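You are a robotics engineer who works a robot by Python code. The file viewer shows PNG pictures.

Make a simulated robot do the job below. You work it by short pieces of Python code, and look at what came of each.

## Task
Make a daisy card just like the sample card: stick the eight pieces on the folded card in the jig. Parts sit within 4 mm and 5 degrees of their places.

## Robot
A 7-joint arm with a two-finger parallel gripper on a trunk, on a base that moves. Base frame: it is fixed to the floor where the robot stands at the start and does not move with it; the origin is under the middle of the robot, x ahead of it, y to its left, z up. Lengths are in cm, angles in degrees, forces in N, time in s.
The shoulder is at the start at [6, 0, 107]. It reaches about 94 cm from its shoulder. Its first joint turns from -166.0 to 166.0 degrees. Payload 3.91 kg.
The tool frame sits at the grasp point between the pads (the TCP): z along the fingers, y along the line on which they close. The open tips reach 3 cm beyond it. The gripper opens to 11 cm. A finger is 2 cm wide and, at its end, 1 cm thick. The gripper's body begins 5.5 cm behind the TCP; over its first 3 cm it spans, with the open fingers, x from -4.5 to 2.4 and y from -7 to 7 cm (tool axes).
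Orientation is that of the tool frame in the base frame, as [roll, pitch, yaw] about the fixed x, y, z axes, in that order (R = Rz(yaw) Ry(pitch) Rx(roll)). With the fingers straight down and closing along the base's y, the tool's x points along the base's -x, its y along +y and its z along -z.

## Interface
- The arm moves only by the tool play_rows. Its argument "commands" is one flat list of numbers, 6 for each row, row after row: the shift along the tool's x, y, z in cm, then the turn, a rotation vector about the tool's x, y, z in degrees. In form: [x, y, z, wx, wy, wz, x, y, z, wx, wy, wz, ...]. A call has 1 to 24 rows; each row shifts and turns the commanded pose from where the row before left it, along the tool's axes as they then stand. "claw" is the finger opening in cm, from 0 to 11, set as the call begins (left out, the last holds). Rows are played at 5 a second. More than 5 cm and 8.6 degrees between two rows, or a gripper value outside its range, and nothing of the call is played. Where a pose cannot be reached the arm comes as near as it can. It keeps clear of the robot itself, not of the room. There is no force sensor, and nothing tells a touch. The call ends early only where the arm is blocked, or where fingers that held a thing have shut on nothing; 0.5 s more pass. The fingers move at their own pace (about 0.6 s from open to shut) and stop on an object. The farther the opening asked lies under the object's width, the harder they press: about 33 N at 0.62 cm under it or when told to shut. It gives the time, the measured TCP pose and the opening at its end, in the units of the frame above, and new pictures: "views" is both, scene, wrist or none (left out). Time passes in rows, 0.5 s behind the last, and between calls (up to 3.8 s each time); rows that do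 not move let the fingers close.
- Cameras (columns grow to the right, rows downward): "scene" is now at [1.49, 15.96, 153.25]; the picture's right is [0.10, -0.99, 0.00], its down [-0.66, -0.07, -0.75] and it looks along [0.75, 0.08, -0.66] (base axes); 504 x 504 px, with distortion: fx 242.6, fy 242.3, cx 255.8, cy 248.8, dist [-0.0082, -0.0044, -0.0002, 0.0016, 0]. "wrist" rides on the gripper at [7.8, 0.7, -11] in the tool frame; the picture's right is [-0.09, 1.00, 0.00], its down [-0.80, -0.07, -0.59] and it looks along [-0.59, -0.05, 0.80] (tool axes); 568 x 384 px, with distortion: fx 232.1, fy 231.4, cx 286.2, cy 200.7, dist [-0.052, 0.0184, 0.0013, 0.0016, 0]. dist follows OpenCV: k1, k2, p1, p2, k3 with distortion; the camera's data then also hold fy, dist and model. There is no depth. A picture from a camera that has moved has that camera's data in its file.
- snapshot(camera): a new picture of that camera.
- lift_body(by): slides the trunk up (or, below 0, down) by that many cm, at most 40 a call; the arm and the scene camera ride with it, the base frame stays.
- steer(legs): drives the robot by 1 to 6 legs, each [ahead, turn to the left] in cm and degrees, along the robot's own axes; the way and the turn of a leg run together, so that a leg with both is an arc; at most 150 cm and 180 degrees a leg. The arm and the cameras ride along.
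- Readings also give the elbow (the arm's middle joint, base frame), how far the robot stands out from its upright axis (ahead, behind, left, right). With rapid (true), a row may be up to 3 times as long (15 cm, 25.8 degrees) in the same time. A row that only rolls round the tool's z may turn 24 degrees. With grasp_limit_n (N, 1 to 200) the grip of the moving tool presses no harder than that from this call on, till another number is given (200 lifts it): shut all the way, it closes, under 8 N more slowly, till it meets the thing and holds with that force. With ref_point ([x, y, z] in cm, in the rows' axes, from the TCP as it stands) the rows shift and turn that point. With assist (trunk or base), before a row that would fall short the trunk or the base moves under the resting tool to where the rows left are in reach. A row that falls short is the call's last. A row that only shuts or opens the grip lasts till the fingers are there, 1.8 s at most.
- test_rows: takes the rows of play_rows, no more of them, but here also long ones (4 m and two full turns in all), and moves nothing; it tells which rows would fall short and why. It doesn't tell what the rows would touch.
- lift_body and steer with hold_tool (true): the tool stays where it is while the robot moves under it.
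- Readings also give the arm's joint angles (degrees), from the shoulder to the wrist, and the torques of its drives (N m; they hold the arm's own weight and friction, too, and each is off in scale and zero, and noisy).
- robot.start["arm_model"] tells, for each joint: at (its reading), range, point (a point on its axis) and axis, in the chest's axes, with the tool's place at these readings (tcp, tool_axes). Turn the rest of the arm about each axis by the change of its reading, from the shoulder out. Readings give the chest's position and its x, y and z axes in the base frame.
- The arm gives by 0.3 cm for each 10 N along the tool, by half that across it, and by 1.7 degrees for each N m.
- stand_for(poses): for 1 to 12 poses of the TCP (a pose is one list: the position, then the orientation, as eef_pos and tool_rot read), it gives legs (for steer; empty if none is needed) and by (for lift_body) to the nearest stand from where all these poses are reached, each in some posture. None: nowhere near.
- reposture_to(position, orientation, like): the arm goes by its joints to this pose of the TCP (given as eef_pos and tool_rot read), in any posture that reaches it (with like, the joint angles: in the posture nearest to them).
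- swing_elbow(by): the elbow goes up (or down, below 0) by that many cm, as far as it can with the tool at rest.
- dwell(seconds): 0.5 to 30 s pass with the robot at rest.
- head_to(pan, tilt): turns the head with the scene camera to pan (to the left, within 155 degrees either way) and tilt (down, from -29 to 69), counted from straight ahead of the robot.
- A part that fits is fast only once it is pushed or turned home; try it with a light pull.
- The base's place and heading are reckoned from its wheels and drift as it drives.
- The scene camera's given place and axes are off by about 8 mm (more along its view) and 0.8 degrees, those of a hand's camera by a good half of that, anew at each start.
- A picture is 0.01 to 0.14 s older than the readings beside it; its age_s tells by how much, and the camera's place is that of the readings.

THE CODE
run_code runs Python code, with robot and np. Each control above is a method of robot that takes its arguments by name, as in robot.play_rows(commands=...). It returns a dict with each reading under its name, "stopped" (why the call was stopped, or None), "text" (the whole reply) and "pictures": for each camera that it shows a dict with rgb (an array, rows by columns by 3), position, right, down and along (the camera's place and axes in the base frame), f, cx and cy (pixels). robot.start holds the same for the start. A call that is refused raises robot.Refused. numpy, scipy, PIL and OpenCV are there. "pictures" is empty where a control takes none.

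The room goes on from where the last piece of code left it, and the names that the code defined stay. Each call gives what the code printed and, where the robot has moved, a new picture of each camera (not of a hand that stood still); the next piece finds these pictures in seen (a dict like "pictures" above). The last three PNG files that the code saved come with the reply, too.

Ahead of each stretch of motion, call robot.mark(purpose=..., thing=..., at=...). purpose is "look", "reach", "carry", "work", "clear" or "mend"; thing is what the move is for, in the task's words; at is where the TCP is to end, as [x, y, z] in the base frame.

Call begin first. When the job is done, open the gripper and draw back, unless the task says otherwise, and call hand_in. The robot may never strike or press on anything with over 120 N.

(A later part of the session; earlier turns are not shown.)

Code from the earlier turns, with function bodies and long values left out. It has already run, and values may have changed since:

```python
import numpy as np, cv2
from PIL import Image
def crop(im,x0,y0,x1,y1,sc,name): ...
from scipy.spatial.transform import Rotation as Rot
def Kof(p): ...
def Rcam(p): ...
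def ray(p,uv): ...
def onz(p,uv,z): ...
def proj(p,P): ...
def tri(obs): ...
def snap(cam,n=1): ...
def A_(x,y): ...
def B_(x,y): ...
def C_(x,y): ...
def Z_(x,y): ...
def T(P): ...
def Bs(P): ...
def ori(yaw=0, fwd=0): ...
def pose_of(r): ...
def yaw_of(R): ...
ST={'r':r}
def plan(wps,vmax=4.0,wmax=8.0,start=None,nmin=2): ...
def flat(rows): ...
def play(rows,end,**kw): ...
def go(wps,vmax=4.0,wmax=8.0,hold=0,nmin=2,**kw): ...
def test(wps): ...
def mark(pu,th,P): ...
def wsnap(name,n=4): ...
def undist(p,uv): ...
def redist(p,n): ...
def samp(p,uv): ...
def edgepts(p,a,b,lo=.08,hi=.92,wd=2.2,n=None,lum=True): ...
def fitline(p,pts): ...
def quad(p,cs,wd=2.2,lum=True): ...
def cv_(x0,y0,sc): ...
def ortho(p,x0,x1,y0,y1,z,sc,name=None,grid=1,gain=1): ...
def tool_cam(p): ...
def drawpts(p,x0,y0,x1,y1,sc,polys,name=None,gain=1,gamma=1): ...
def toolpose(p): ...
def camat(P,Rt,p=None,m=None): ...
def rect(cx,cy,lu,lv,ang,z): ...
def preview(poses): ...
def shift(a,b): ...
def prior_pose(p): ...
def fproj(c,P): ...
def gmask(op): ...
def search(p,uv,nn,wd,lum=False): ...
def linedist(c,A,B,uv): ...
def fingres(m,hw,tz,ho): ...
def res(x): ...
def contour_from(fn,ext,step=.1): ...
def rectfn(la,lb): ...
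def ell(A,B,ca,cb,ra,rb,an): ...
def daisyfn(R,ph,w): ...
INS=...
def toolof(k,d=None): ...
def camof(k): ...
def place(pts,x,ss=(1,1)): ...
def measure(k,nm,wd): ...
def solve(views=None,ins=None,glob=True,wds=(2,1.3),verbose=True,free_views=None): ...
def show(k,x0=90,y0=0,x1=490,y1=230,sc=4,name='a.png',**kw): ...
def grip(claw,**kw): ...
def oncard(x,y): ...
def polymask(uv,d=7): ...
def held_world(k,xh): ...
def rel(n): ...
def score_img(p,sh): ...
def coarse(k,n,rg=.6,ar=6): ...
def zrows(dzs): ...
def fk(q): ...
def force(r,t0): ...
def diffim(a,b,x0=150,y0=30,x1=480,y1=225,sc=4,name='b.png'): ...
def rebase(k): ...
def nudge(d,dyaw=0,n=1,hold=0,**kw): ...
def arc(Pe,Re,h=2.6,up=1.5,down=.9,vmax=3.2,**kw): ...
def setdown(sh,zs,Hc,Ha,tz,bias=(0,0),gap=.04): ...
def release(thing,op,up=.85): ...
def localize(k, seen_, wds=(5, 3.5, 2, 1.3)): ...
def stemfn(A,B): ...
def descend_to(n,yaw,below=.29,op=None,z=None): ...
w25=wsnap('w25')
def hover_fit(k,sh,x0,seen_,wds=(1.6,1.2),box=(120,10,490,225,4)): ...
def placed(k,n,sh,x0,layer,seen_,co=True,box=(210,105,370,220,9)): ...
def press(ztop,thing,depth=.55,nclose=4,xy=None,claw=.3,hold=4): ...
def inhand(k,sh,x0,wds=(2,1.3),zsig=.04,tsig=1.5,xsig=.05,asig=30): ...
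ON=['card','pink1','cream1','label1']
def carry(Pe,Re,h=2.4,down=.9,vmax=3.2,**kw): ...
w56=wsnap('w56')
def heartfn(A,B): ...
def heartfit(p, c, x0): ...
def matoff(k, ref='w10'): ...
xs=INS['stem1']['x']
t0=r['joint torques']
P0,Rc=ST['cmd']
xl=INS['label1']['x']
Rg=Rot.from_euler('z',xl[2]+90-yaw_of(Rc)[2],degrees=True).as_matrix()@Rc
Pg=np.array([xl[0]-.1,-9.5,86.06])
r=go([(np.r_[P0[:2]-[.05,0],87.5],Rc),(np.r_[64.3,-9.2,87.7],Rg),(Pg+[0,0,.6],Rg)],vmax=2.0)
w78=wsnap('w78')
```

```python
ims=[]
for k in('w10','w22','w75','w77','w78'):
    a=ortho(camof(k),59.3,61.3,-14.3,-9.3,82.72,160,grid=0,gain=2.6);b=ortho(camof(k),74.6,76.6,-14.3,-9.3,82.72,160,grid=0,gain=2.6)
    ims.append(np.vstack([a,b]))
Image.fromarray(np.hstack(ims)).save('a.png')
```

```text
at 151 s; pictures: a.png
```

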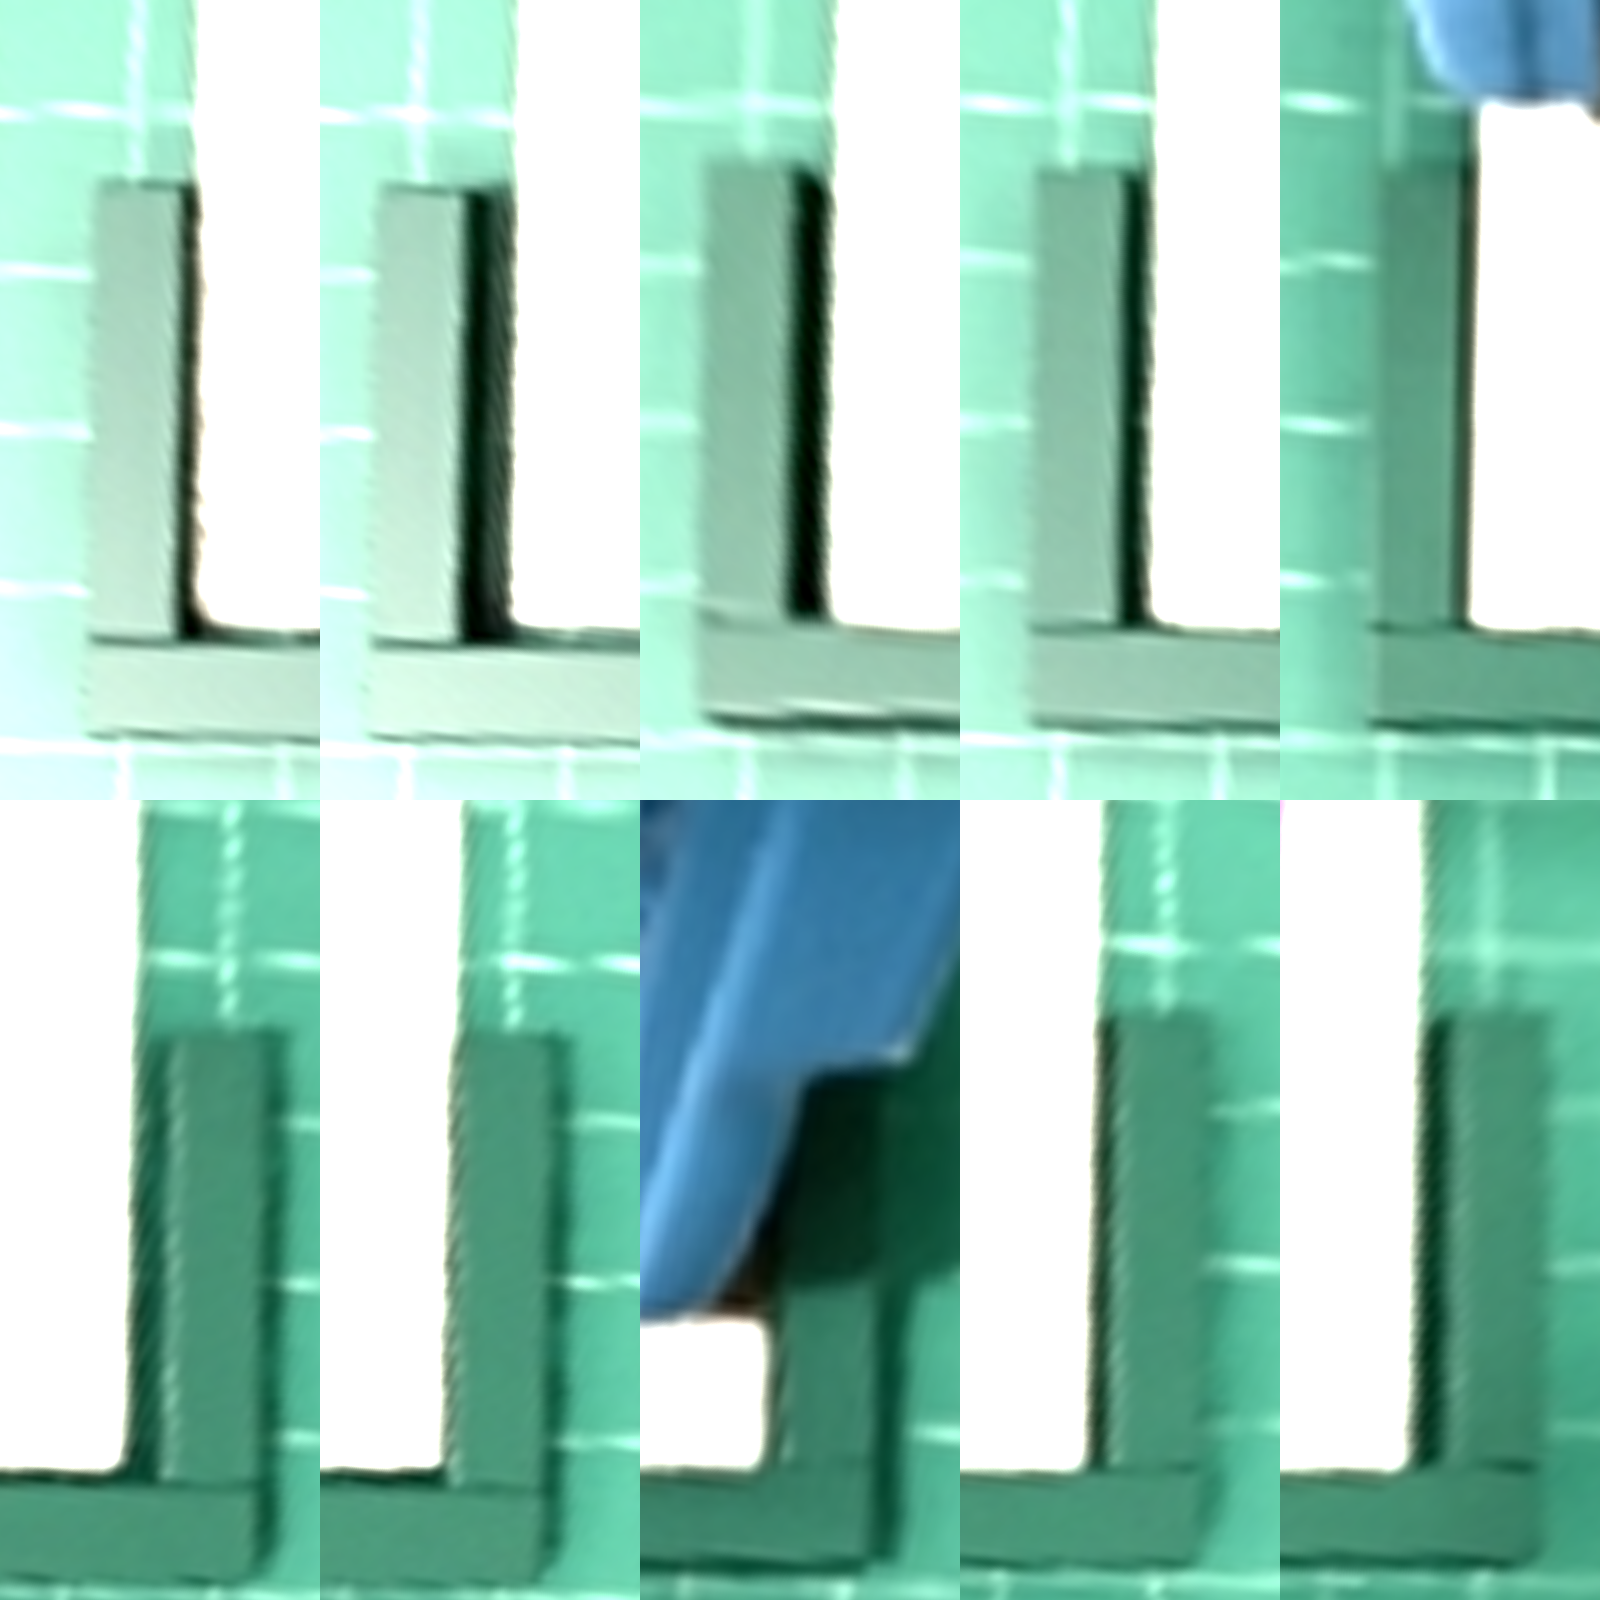

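```python
solve(views=['w78'],ins=['label1'],glob=False,free_views=[]);xl=INS['label1']['x'];rel('label1')
P0,Rc=ST['cmd'];r=nudge([xl[0]-.095-P0[0],0,86.07-P0[2]],n=3)
w79=wsnap('w79');localize('w79',ON+['heart1']);rebase('w79');P,Rt=toolof('w79');off=P[0]+.04-xl[0];print('offset',off,'z',P[2],yaw_of(Rt)[2]-90-xl[2],force(r,w78['r']['joint torques']))
assert (-.085<off<-.025 or .03<off<.07) and 85.99<P[2]<86.12
r=grip(0,grasp_limit_n=1.2)
if r['opening']>1.9:r=grip(0)
w80=wsnap('w80');localize('w80',ON+['heart1']);print(matoff('w79')[1],matoff('w80')[1])
diffim(w79,w80,50,55,370,225);
```

```text
label1 [62.854 -9.265 -1.653 82.965] +- [0.006 0.012 0.193 0.018]
{('w78', 'card'): (130, 0.13), ('w78', 'pink1'): (80, 0.15), ('w78', 'cream1'): (53, 0.06), ('w78', 'stem1'): (18, 0.6), ('w78', 'label1'): (85, 0.1), ('w78', 'white1'): (92, 0.29), ('w78', 'yellow1'): (118, 0.18), ('w78', 'dot1'): (79, 0.4), ('w78', 'heart1'): (108, 0.2)}
label1 err mm: right 0.9 up 0.4  turn -0.6  height 2.4
t 151.5 rows 3 stop None P [62.804 -9.519 86.03 ] err [ 0.046 -0.053 -0.04 ] rot [-0.1  0.  88.6] rerr [ 0.071 -0.175 -0.124] open 2.43
   q [18.1, 27.8, 13.2, 137.2, -21.7, 16.7, -73.9] tau [0.41, -11.5, 0.6, -3.02, 0.04, -0.04, 0.02] chest [23.94, 1.7, 107.15]
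w79 P [62.821 -9.613 86.072] [ 0.027  0.128 88.67 ] d [ 0.031 -0.113  0.026 -0.109  0.041  0.026] cost 24.7 {'card': 126, 'pink1': 69, 'cream1': 62, 'label1': 79, 'heart1': 108} tip-cmd [ 0.065 -0.15   0.002]
offset 0.007246450287311745 z 86.07210637119572 0.3233395914877726 [-0.5 -0.1  1.4]
Traceback (most recent call last):
  File "code82", line 5, in <module>
    assert (-.085<off<-.025 or .03<off<.07) and 85.99<P[2]<86.12
           ^^^^^^^^^^^^^^^^^^^^^^^^^^^^^^^^^^^^^^^^^^^^^^^^^^^^^
AssertionError
at 152 s; pictures: scene, wrist
```

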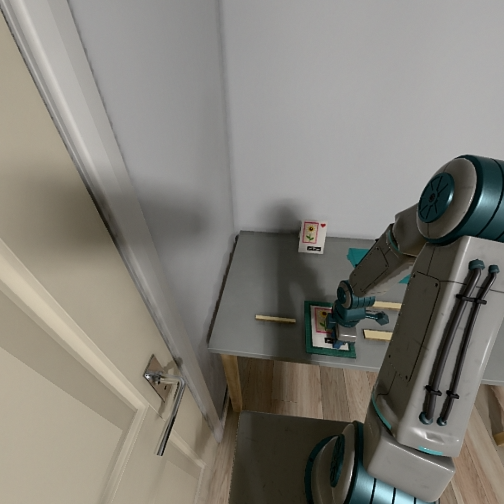

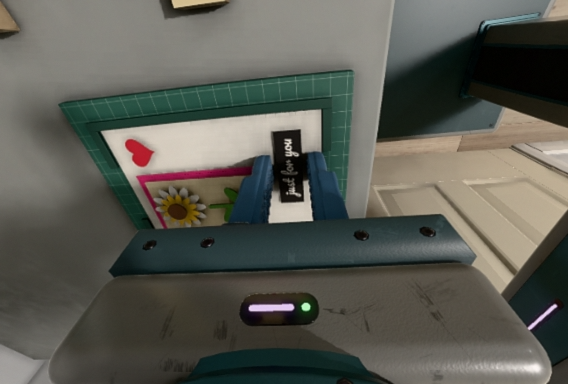

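```python
r=nudge([-.065,0,0],hold=1,claw=0,grasp_limit_n=1.2)
if r['opening']>1.9:r=grip(0)
w80=wsnap('w80');localize('w80',ON+['heart1']);print(matoff('w79')[1],matoff('w80')[1])
diffim(w79,w80,50,55,370,225)
def gaps(ks):
    Image.fromarray(np.hstack([np.vstack([ortho(camof(k),a,a+2,-14.3,-9.3,82.72,160,grid=0,gain=2.6) for a in(59.3,74.6)]) for k in ks])).save('a.png')
gaps(['w78','w79','w80'])
solve(views=['w80'],ins=['label1'],glob=False,free_views=[]);rel('label1')
```

```text
t 152.5 rows 2 stop None P [62.766 -9.57  86.02 ] err [ 0.01   0.043 -0.052] rot [ 0.  0. 88.] rerr [ 0.127 -0.031 -0.67 ] open 1.8
   q [17.8, 27.7, 13.0, 137.3, -21.6, 16.6, -73.4] tau [0.48, -11.72, 0.7, -2.67, 0.04, 0.07, 0.01] chest [23.94, 1.7, 107.15]
w80 P [62.822 -9.549 86.093] [ 0.078  0.245 88.288] d [ 0.05   0.036  0.044 -0.196  0.066 -0.008] cost 35.5 {'card': 126, 'pink1': 77, 'cream1': 65, 'label1': 36, 'heart1': 107} tip-cmd [0.063 0.058 0.021]
[np.float64(0.5), np.float64(-0.3), 0.54] [np.float64(-0.4), np.float64(-0.5), 0.55]
label1 [62.849 -9.266 -1.59  82.979] +- [0.013 0.01  0.322 0.017]
{('w80', 'card'): (126, 0.17), ('w80', 'pink1'): (77, 0.15), ('w80', 'cream1'): (65, 0.14), ('w80', 'label1'): (40, 0.1), ('w80', 'heart1'): (107, 0.2)}
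label1 err mm: right 0.9 up 0.4  turn -0.5  height 2.6
at 153 s; pictures: scene, wrist, b.png, a.png
```

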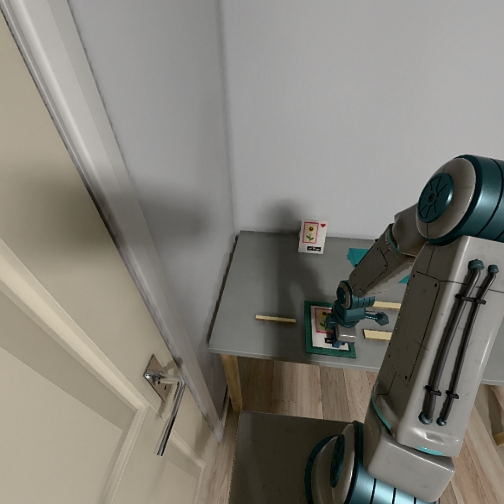

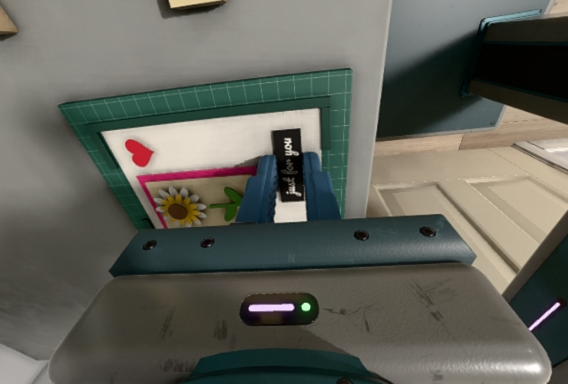

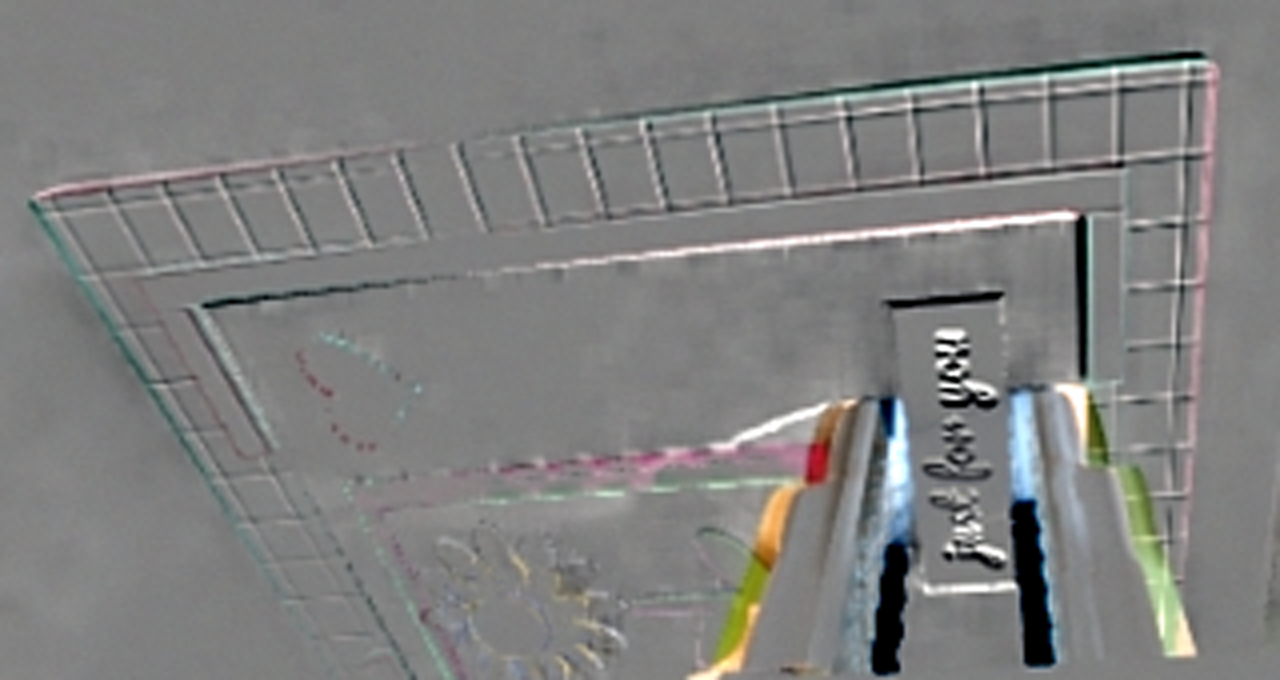

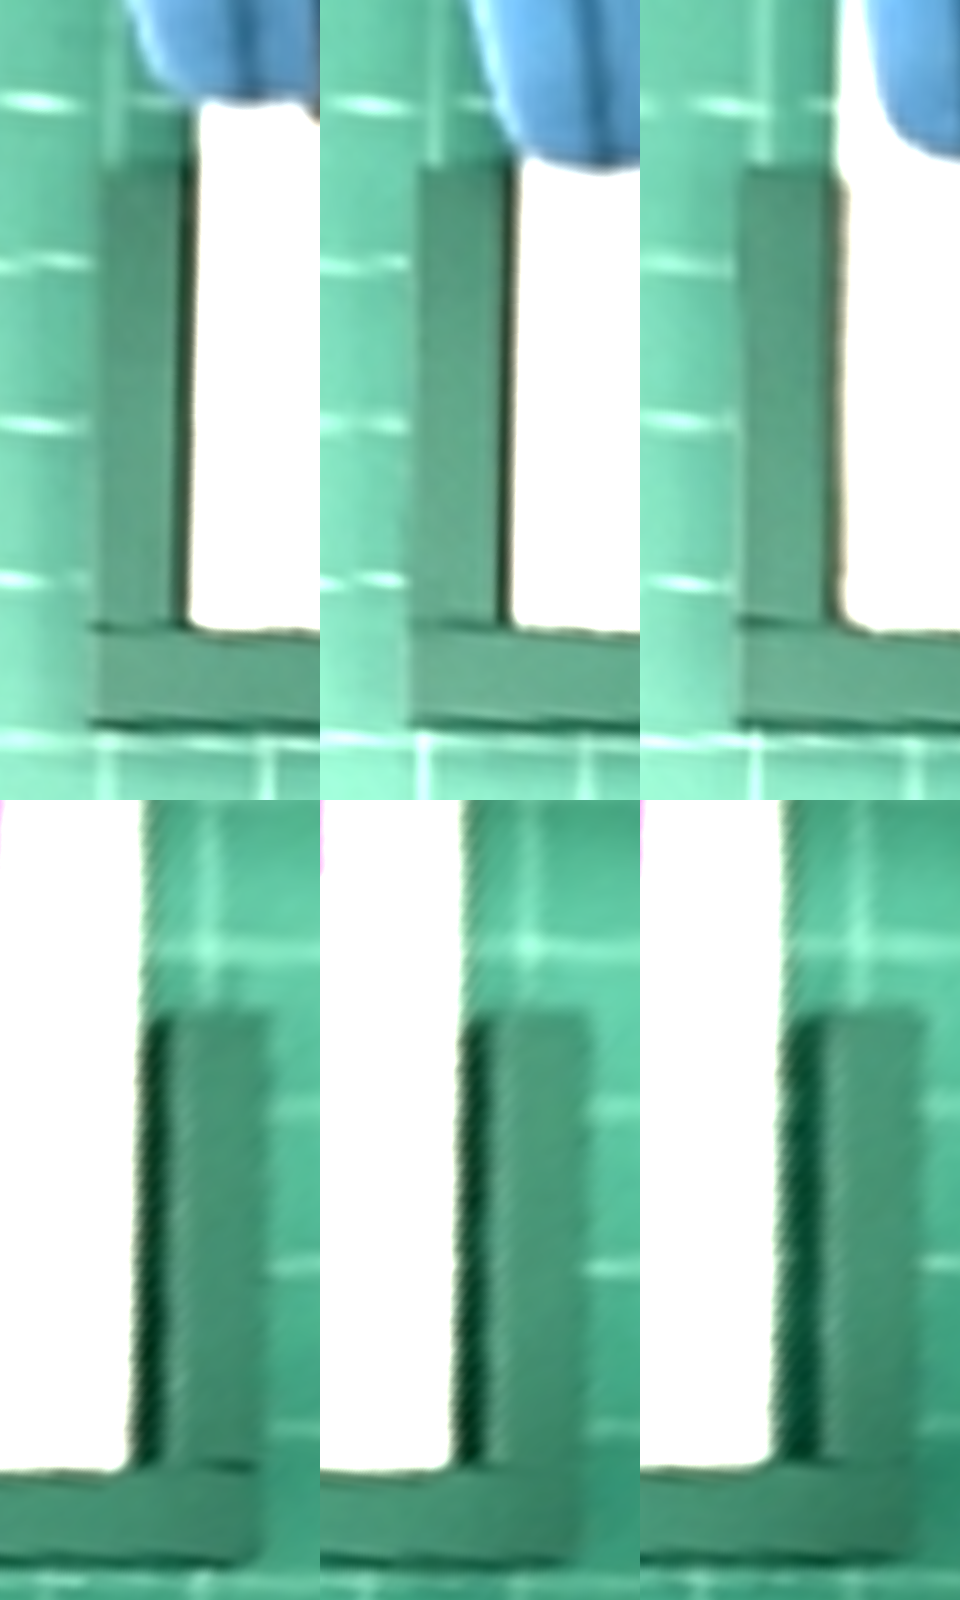

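```python
rebase('w80');r=release("the label piece",2.4,up=2.3)
P0,Rc=ST['cmd'];Rg=ori(88.95);Pg=np.array([70.2,-7.0,86.53])
mark("work","the stem piece",Pg)
r=go([(np.r_[67.2,-7.9,88.8],Rg),(Pg+[-.1,0,1.6],Rg),(Pg+[0,0,.55],Rg)],vmax=2.2,claw=9.4,grasp_limit_n=200)
w81=wsnap('w81');localize('w81',ON+['heart1']);rebase('w81');print(matoff('w81'))
P0,Rc=ST['cmd'];r=nudge([70.25-P0[0],0,86.52-P0[2]],n=3)
w82=wsnap('w82');localize('w82',ON+['heart1']);rebase('w82');print(matoff('w82'),force(r,w81['r']['joint torques']))
for n in('stem1','white1','yellow1','dot1'):INS[n]['views']+=['w82']
solve(views=['w82'],ins=['stem1'],glob=False,free_views=[],verbose=False);rel('stem1')
gap=INS['stem1']['x'][0]-1.8-(toolof('w82')[0][0]+.03-r['opening']/2);print('gap',gap)
show('w82',190,90,400,220,7,gamma=.8);
```

```text
t 154.5 rows 7 stop None P [62.659 -9.386 88.28 ] err [-0.162  0.163 -0.113] rot [-0.1  0.  88. ] rerr [ 0.239 -0.186 -0.287] open 2.39
   q [20.8, 24.1, 16.4, 137.3, -19.2, 20.5, -75.5] tau [0.53, -10.67, 0.64, -3.56, 0.04, -0.03, 0.01] chest [23.92, 1.7, 107.15]
t 156.1 rows 6 stop None P [70.101 -6.805 86.92 ] err [-0.099  0.195 -0.16 ] rot [ 0.2 -0.6 88.9] rerr [ 0.604  0.189 -0.049] open 9.41
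   q [15.7, 32.2, 16.7, 124.2, -19.3, 26.1, -72.8] tau [-0.21, -13.35, 0.79, -4.11, -0.01, -0.06, 0.06] chest [23.92, 1.7, 107.15]
w81 P [70.129 -6.837 87.03 ] [ 0.017 -0.321 88.993] d [-0.014  0.049  0.033 -0.004 -0.072  0.085] cost 46.7 {'card': 201, 'pink1': 99, 'cream1': 166, 'label1': 86, 'heart1': 89} tip-cmd [-0.072  0.18  -0.049]
[[np.float64(0.0), np.float64(-2.2), 0.69], [np.float64(-0.2), np.float64(-1.0), 0.89]]
t 157.1 rows 3 stop None P [70.249 -6.96  86.46 ] err [-0.001 -0.123 -0.06 ] rot [ 0.1 -0.6 89. ] rerr [0.281 0.078 0.008] open 9.41
   q [15.5, 33.0, 16.3, 123.9, -19.7, 25.4, -72.6] tau [-0.11, -13.49, 0.8, -3.67, -0.02, -0.05, 0.06] chest [23.93, 1.7, 107.15]
w82 P [70.321 -6.911 86.494] [-0.05  -0.414 89.001] d [ 0.074 -0.013  0.015 -0.053 -0.092  0.023] cost 47.0 {'card': 202, 'pink1': 95, 'cream1': 142, 'label1': 87, 'heart1': 81} tip-cmd [ 0.074 -0.069 -0.026]
[[np.float64(-0.1), np.float64(-2.2), 0.69], [np.float64(-0.1), np.float64(-1.0), 0.9]] [ 0.4 -0.   0. ]
stem1 err mm: right 0.1 up -0.8  turn -0.0  height 7.2
gap 0.22330606671913245
at 157 s; pictures: scene, wrist, a.png
```

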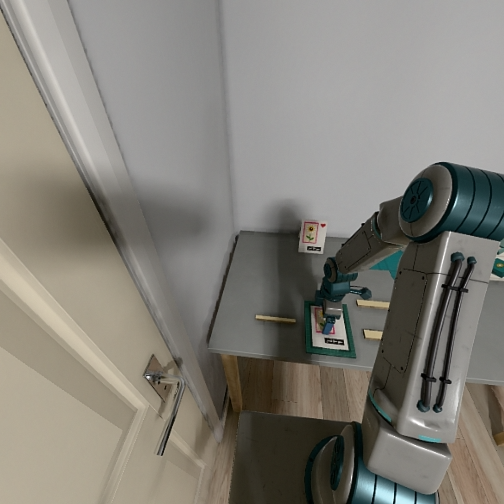

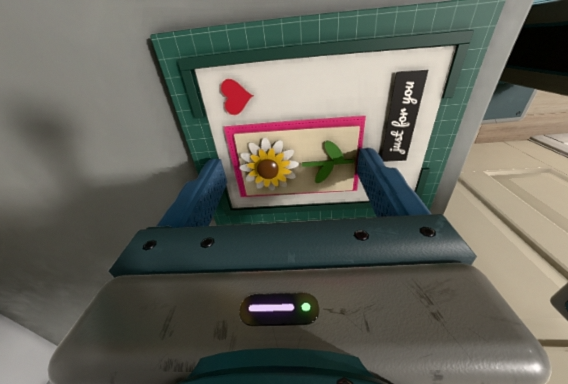

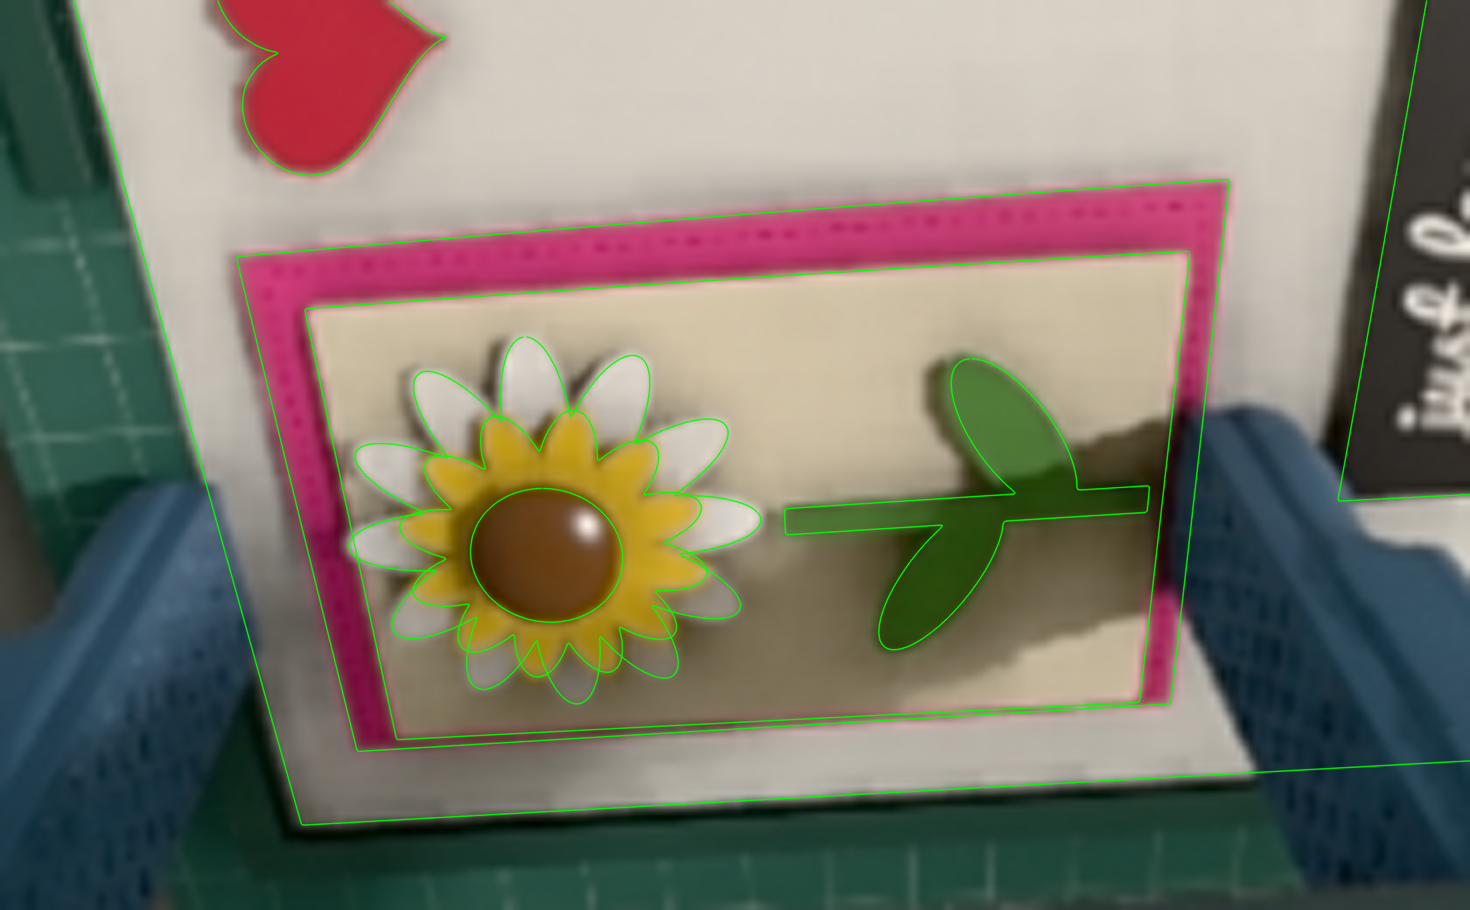

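```python
r=grip(8.77,grasp_limit_n=1.2)
w83=wsnap('w83');localize('w83',ON+['heart1']);rebase('w83');print(matoff('w82')[1],matoff('w83')[1])
INS['stem1']['views']+=['w83'];solve(views=['w83'],ins=['stem1'],glob=False,free_views=[],verbose=False);rel('stem1')
diffim(w82,w83,150,20,490,225)
```

```text
t 157.6 rows 1 stop None P [70.265 -6.944 86.44 ] err [-0.056 -0.033 -0.054] rot [ 0.1 -0.6 89. ] rerr [0.188 0.147 0.   ] open 8.8
   q [15.4, 33.0, 16.2, 123.9, -19.7, 25.4, -72.5] tau [-0.1, -13.29, 0.84, -3.93, 0.04, -0.01, 0.05] chest [23.93, 1.71, 107.15]
w83 P [70.246 -6.896 86.461] [-0.06  -0.469 89.023] d [-0.042  0.028  0.005 -0.039 -0.071  0.04 ] cost 48.5 {'card': 197, 'pink1': 84, 'cream1': 137, 'label1': 87, 'heart1': 88} tip-cmd [-0.075  0.018 -0.033]
[np.float64(-0.1), np.float64(-1.0), 0.9] [np.float64(0.6), np.float64(-1.0), 0.89]
stem1 err mm: right -0.0 up -0.9  turn -0.2  height 7.2
at 158 s; pictures: scene, wrist, b.png
```

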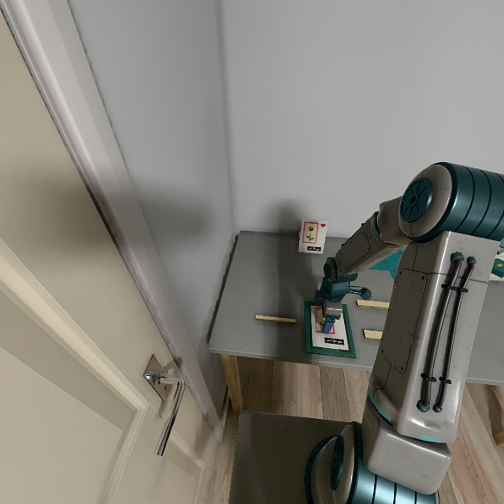

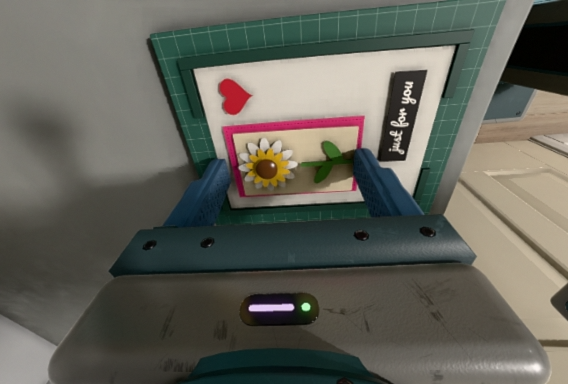

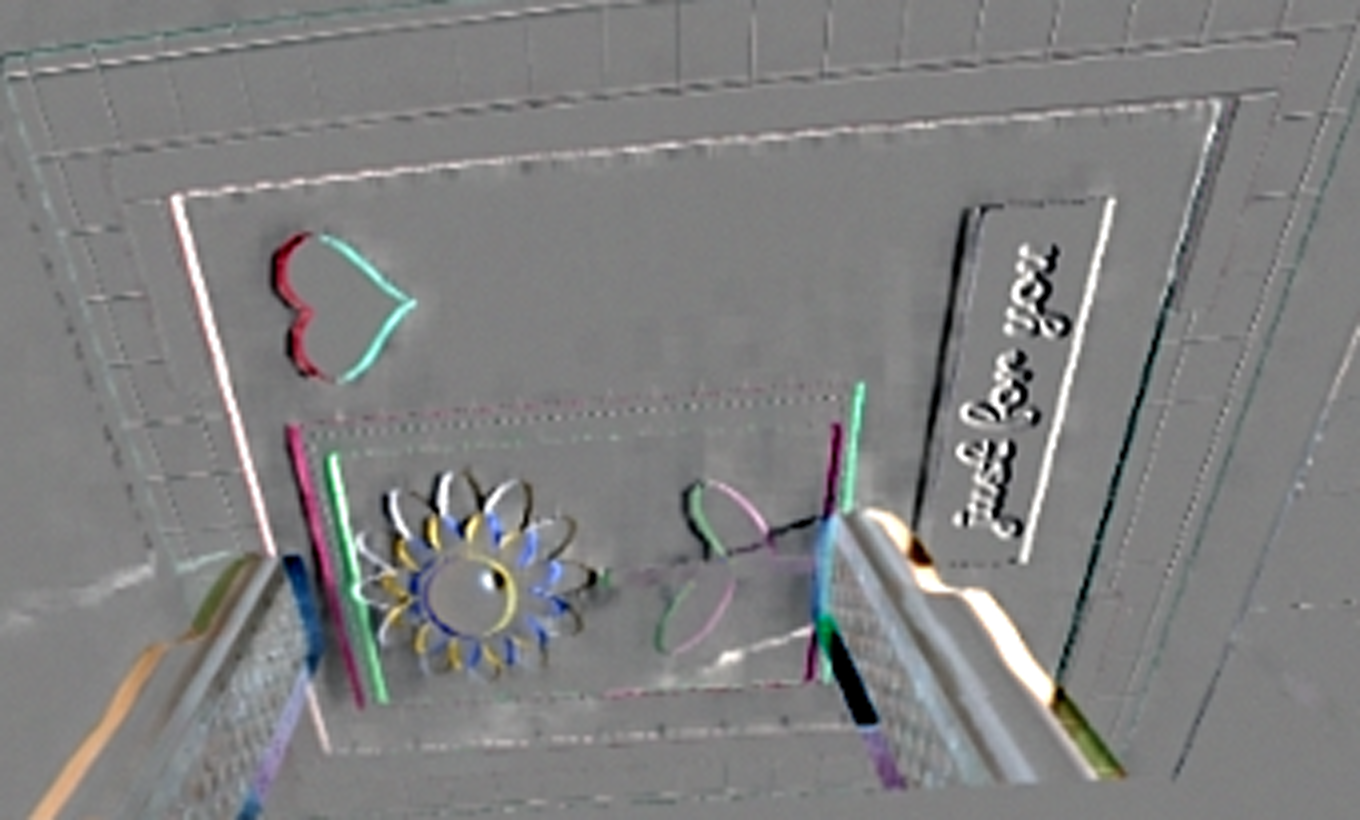

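```python
print(ST['cmd'])
p0,Rc=ST['cmd']
mark("clear","the daisy card",[66,-9,102])
r=go([(np.array(p0)+[0,0,3],Rc),([66,-9,102],ori(89))],claw=11,grasp_limit_n=200)
print(r['text'] if isinstance(r,dict) else r)
```

```text
(array([70.246, -6.896, 86.461]), array([[-0.017, -1.   ,  0.001],
       [-1.   ,  0.017,  0.008],
       [-0.008, -0.001, -1.   ]]))
t 159.2 rows 6 stop None P [ 65.876  -9.044 101.95 ] err [-0.124 -0.044 -0.05 ] rot [ 0.   0.1 88.9] rerr [-0.1    0.002 -0.1  ] open 10.98
   q [28.2, 8.9, 25.3, 126.1, -5.6, 46.0, -88.1] tau [-0.07, -8.17, 0.22, -5.98, -0.01, 0.14, 0.08] chest [23.92, 1.7, 107.15]
clock: 159.2
eef_pos: [65.32, 12.44, 101.95]
tool_rot: [-180.0, -0.1, -72.5]
opening: 10.98
joint angles: [28.2, 8.9, 25.3, 126.1, -5.6, 46.0, -88.1]
joint torques: [-0.07, -8.17, 0.22, -5.98, -0.01, 0.14, 0.08]
elbow: [38.67, 3.57, 143.8]
joints allow a turn about the tool's z of: [270.0, -90.0]
trunk travel left (down, up): [-51.5, 9.5]
robot x, y, heading: [23.71, 1.58, 18.9]
stands out: [49.7, 25.0, 25.8, 25.8]
chest position: [23.92, 1.7, 107.15]
chest axes: [[0.947, 0.3211, 0.0001], [-0.3211, 0.947, 0.0], [-0.0001, 0.0, 1.0]]
head pan, tilt: [6.0, 41.4]
at 159 s; pictures: scene, wrist
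```

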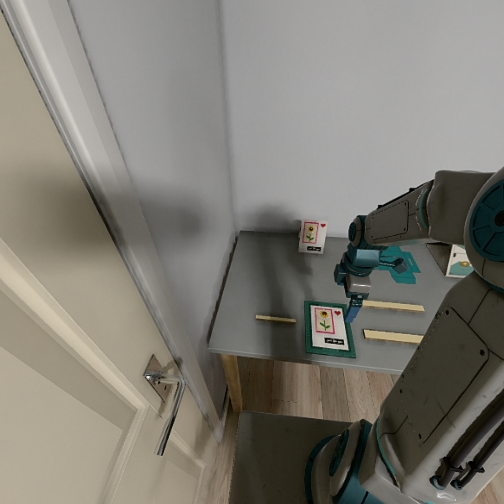

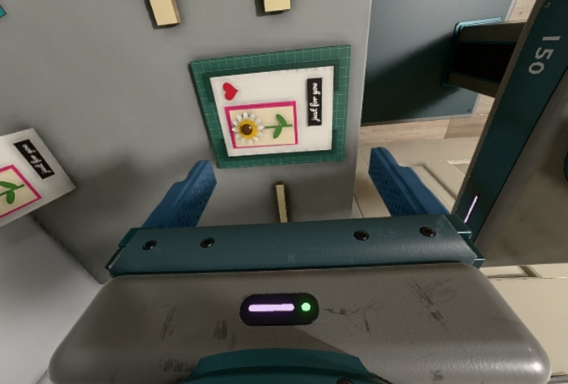

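```python
w84=wsnap('w84')
try:
    print(localize('w84',ON+['heart1']))
    show('w84')
except Exception as e:
    print('err',repr(e))
for n in ['pink1','cream1','stem1','label1','white1','yellow1','dot1','heart1']:
    try: print(n, rel(n))
    except Exception as e: print(n,'err',repr(e))
from PIL import Image
s=robot.snapshot(camera='scene')['pictures']['scene']['rgb']
w=robot.snapshot(camera='wrist')['pictures']['wrist']['rgb']
a=Image.fromarray(np.asarray(s,dtype=np.uint8)).crop((270,205,380,370)).resize((660,990),Image.LANCZOS)
b=Image.fromarray(np.asarray(w,dtype=np.uint8)).crop((185,35,360,180)).resize((990,820),Image.LANCZOS).rotate(-90,expand=True)
o=Image.new('RGB',(1480,990)); o.paste(a,(0,0)); o.paste(b,(660,0)); o.save('final.png')
```

```text
w84 P [ 65.873  -9.065 102.116] [-0.091  0.134 89.072] d [-0.056 -0.062  0.12  -0.064 -0.091  0.13 ] cost 21.9 {'card': 252, 'pink1': 134, 'cream1': 158, 'label1': 122, 'heart1': 107} tip-cmd [-0.122 -0.072  0.116]
None
pink1 err mm: right 0.4 up 0.4  turn 0.0  height 1.9
pink1 None
cream1 err mm: right -0.6 up -0.6  turn -0.6  height 4.9
cream1 None
stem1 err mm: right -0.0 up -0.9  turn -0.2  height 7.2
stem1 None
label1 err mm: right 0.9 up 0.4  turn -0.5  height 2.6
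label1 None
white1 err mm: right 0.5 up 0.6  turn 0.1  height 7.1
white1 None
yellow1 err mm: right -0.1 up 0.3  turn 0.4  height 9.6
yellow1 None
dot1 err mm: right 0.9 up 0.7  turn -0.2  height 12.5
dot1 None
heart1 err mm: right 0.3 up -0.7  turn -0.0  height 2.4
heart1 None
at 159 s; pictures: a.png, final.png
```

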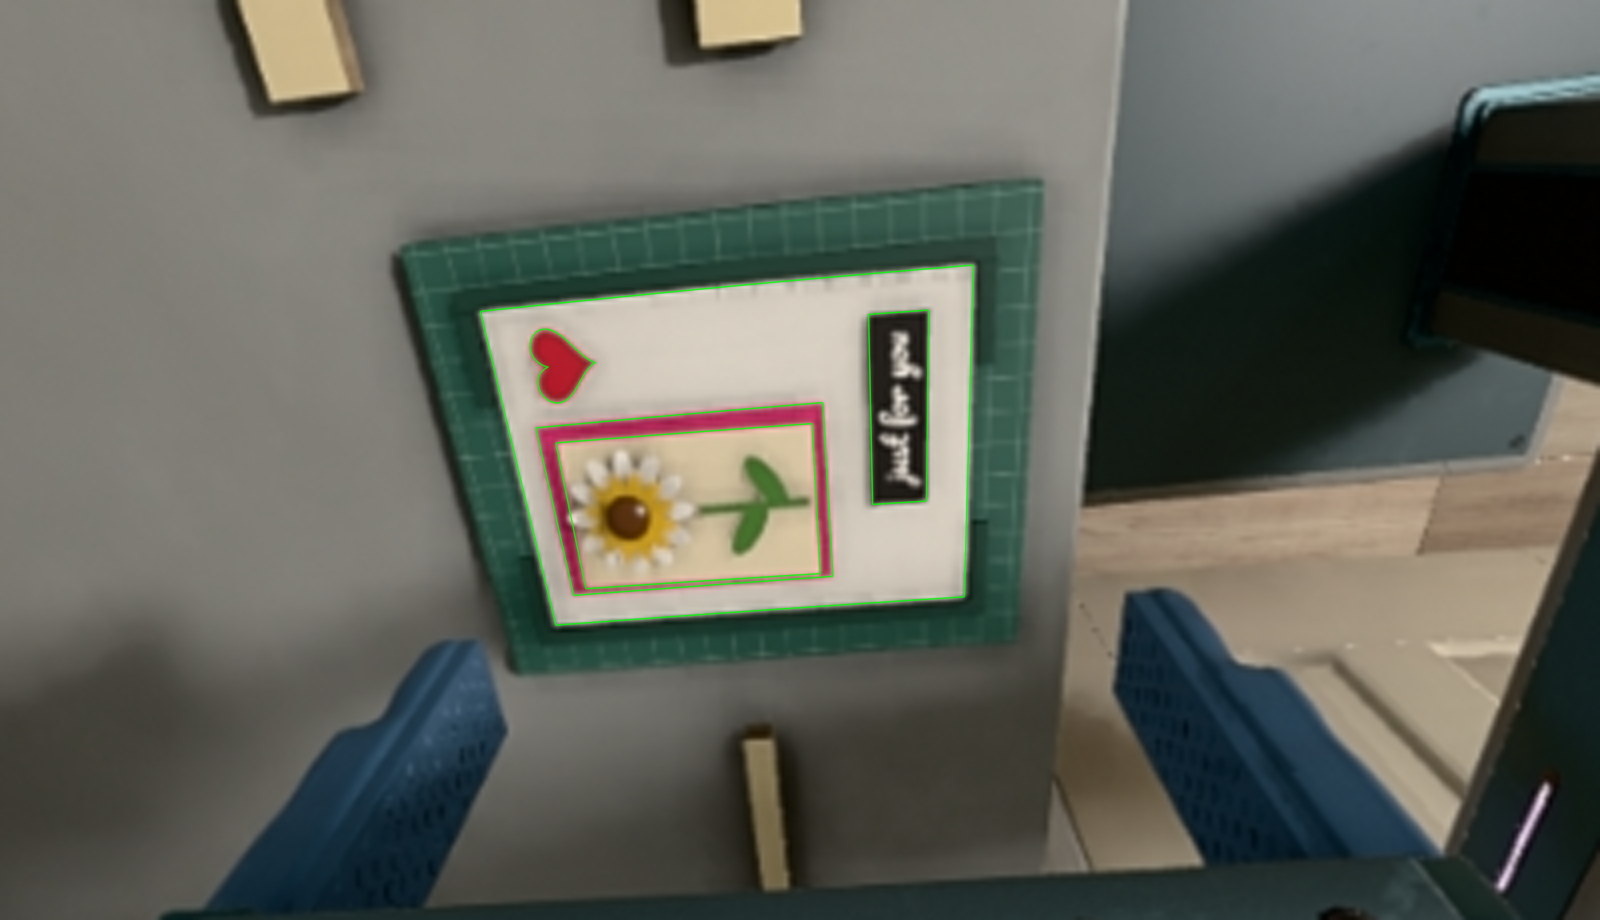

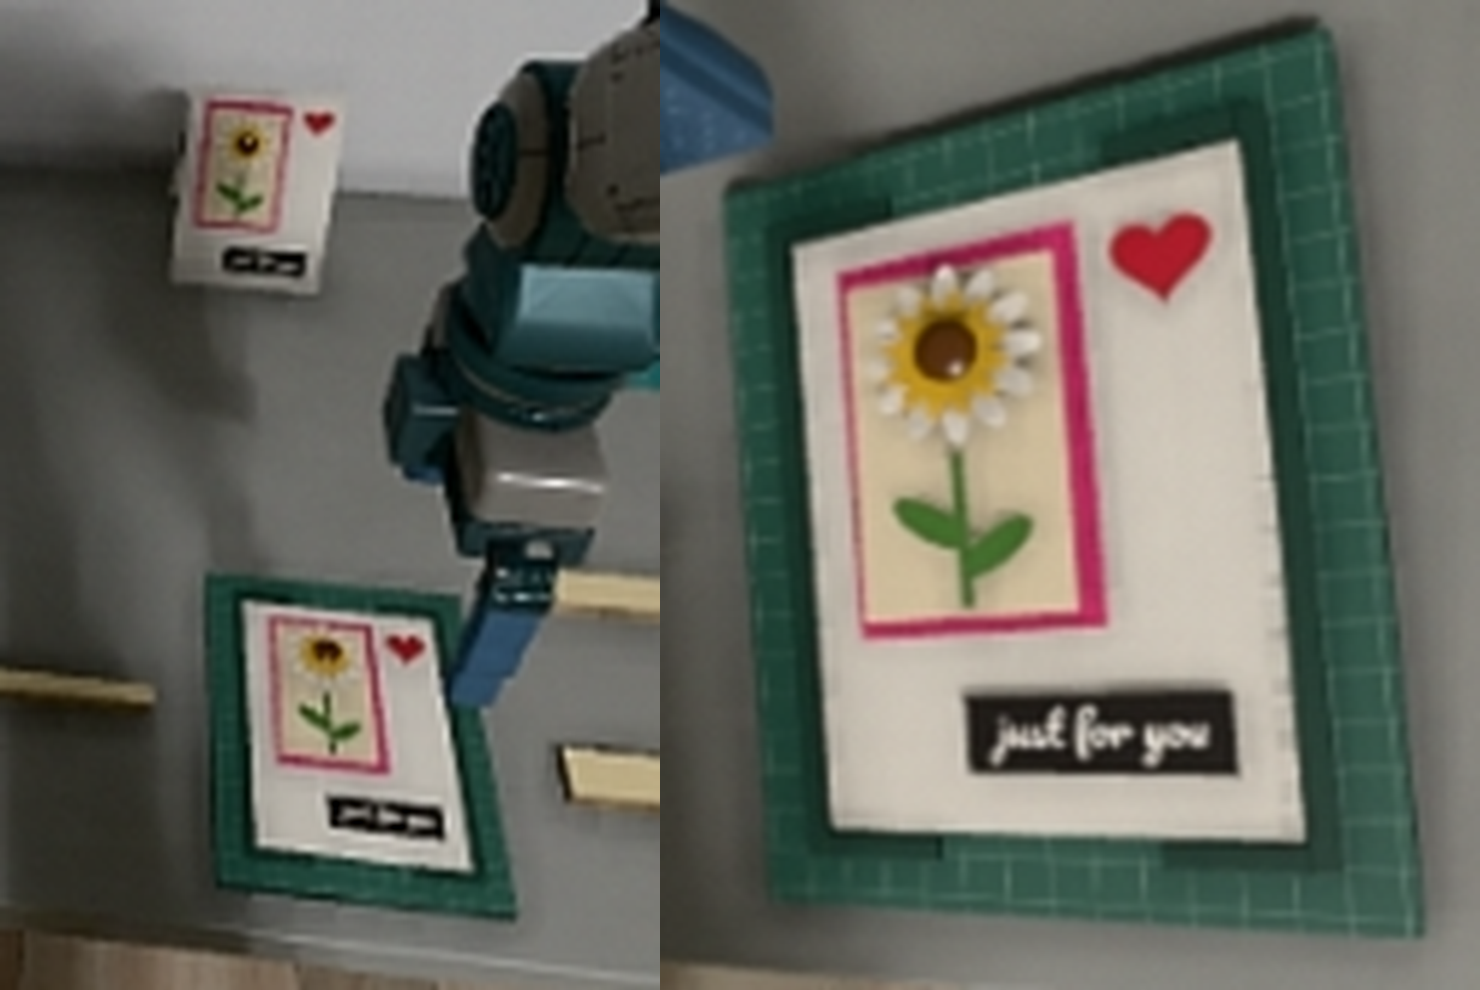

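Request:
hand_in()

```text
Handed in.
```

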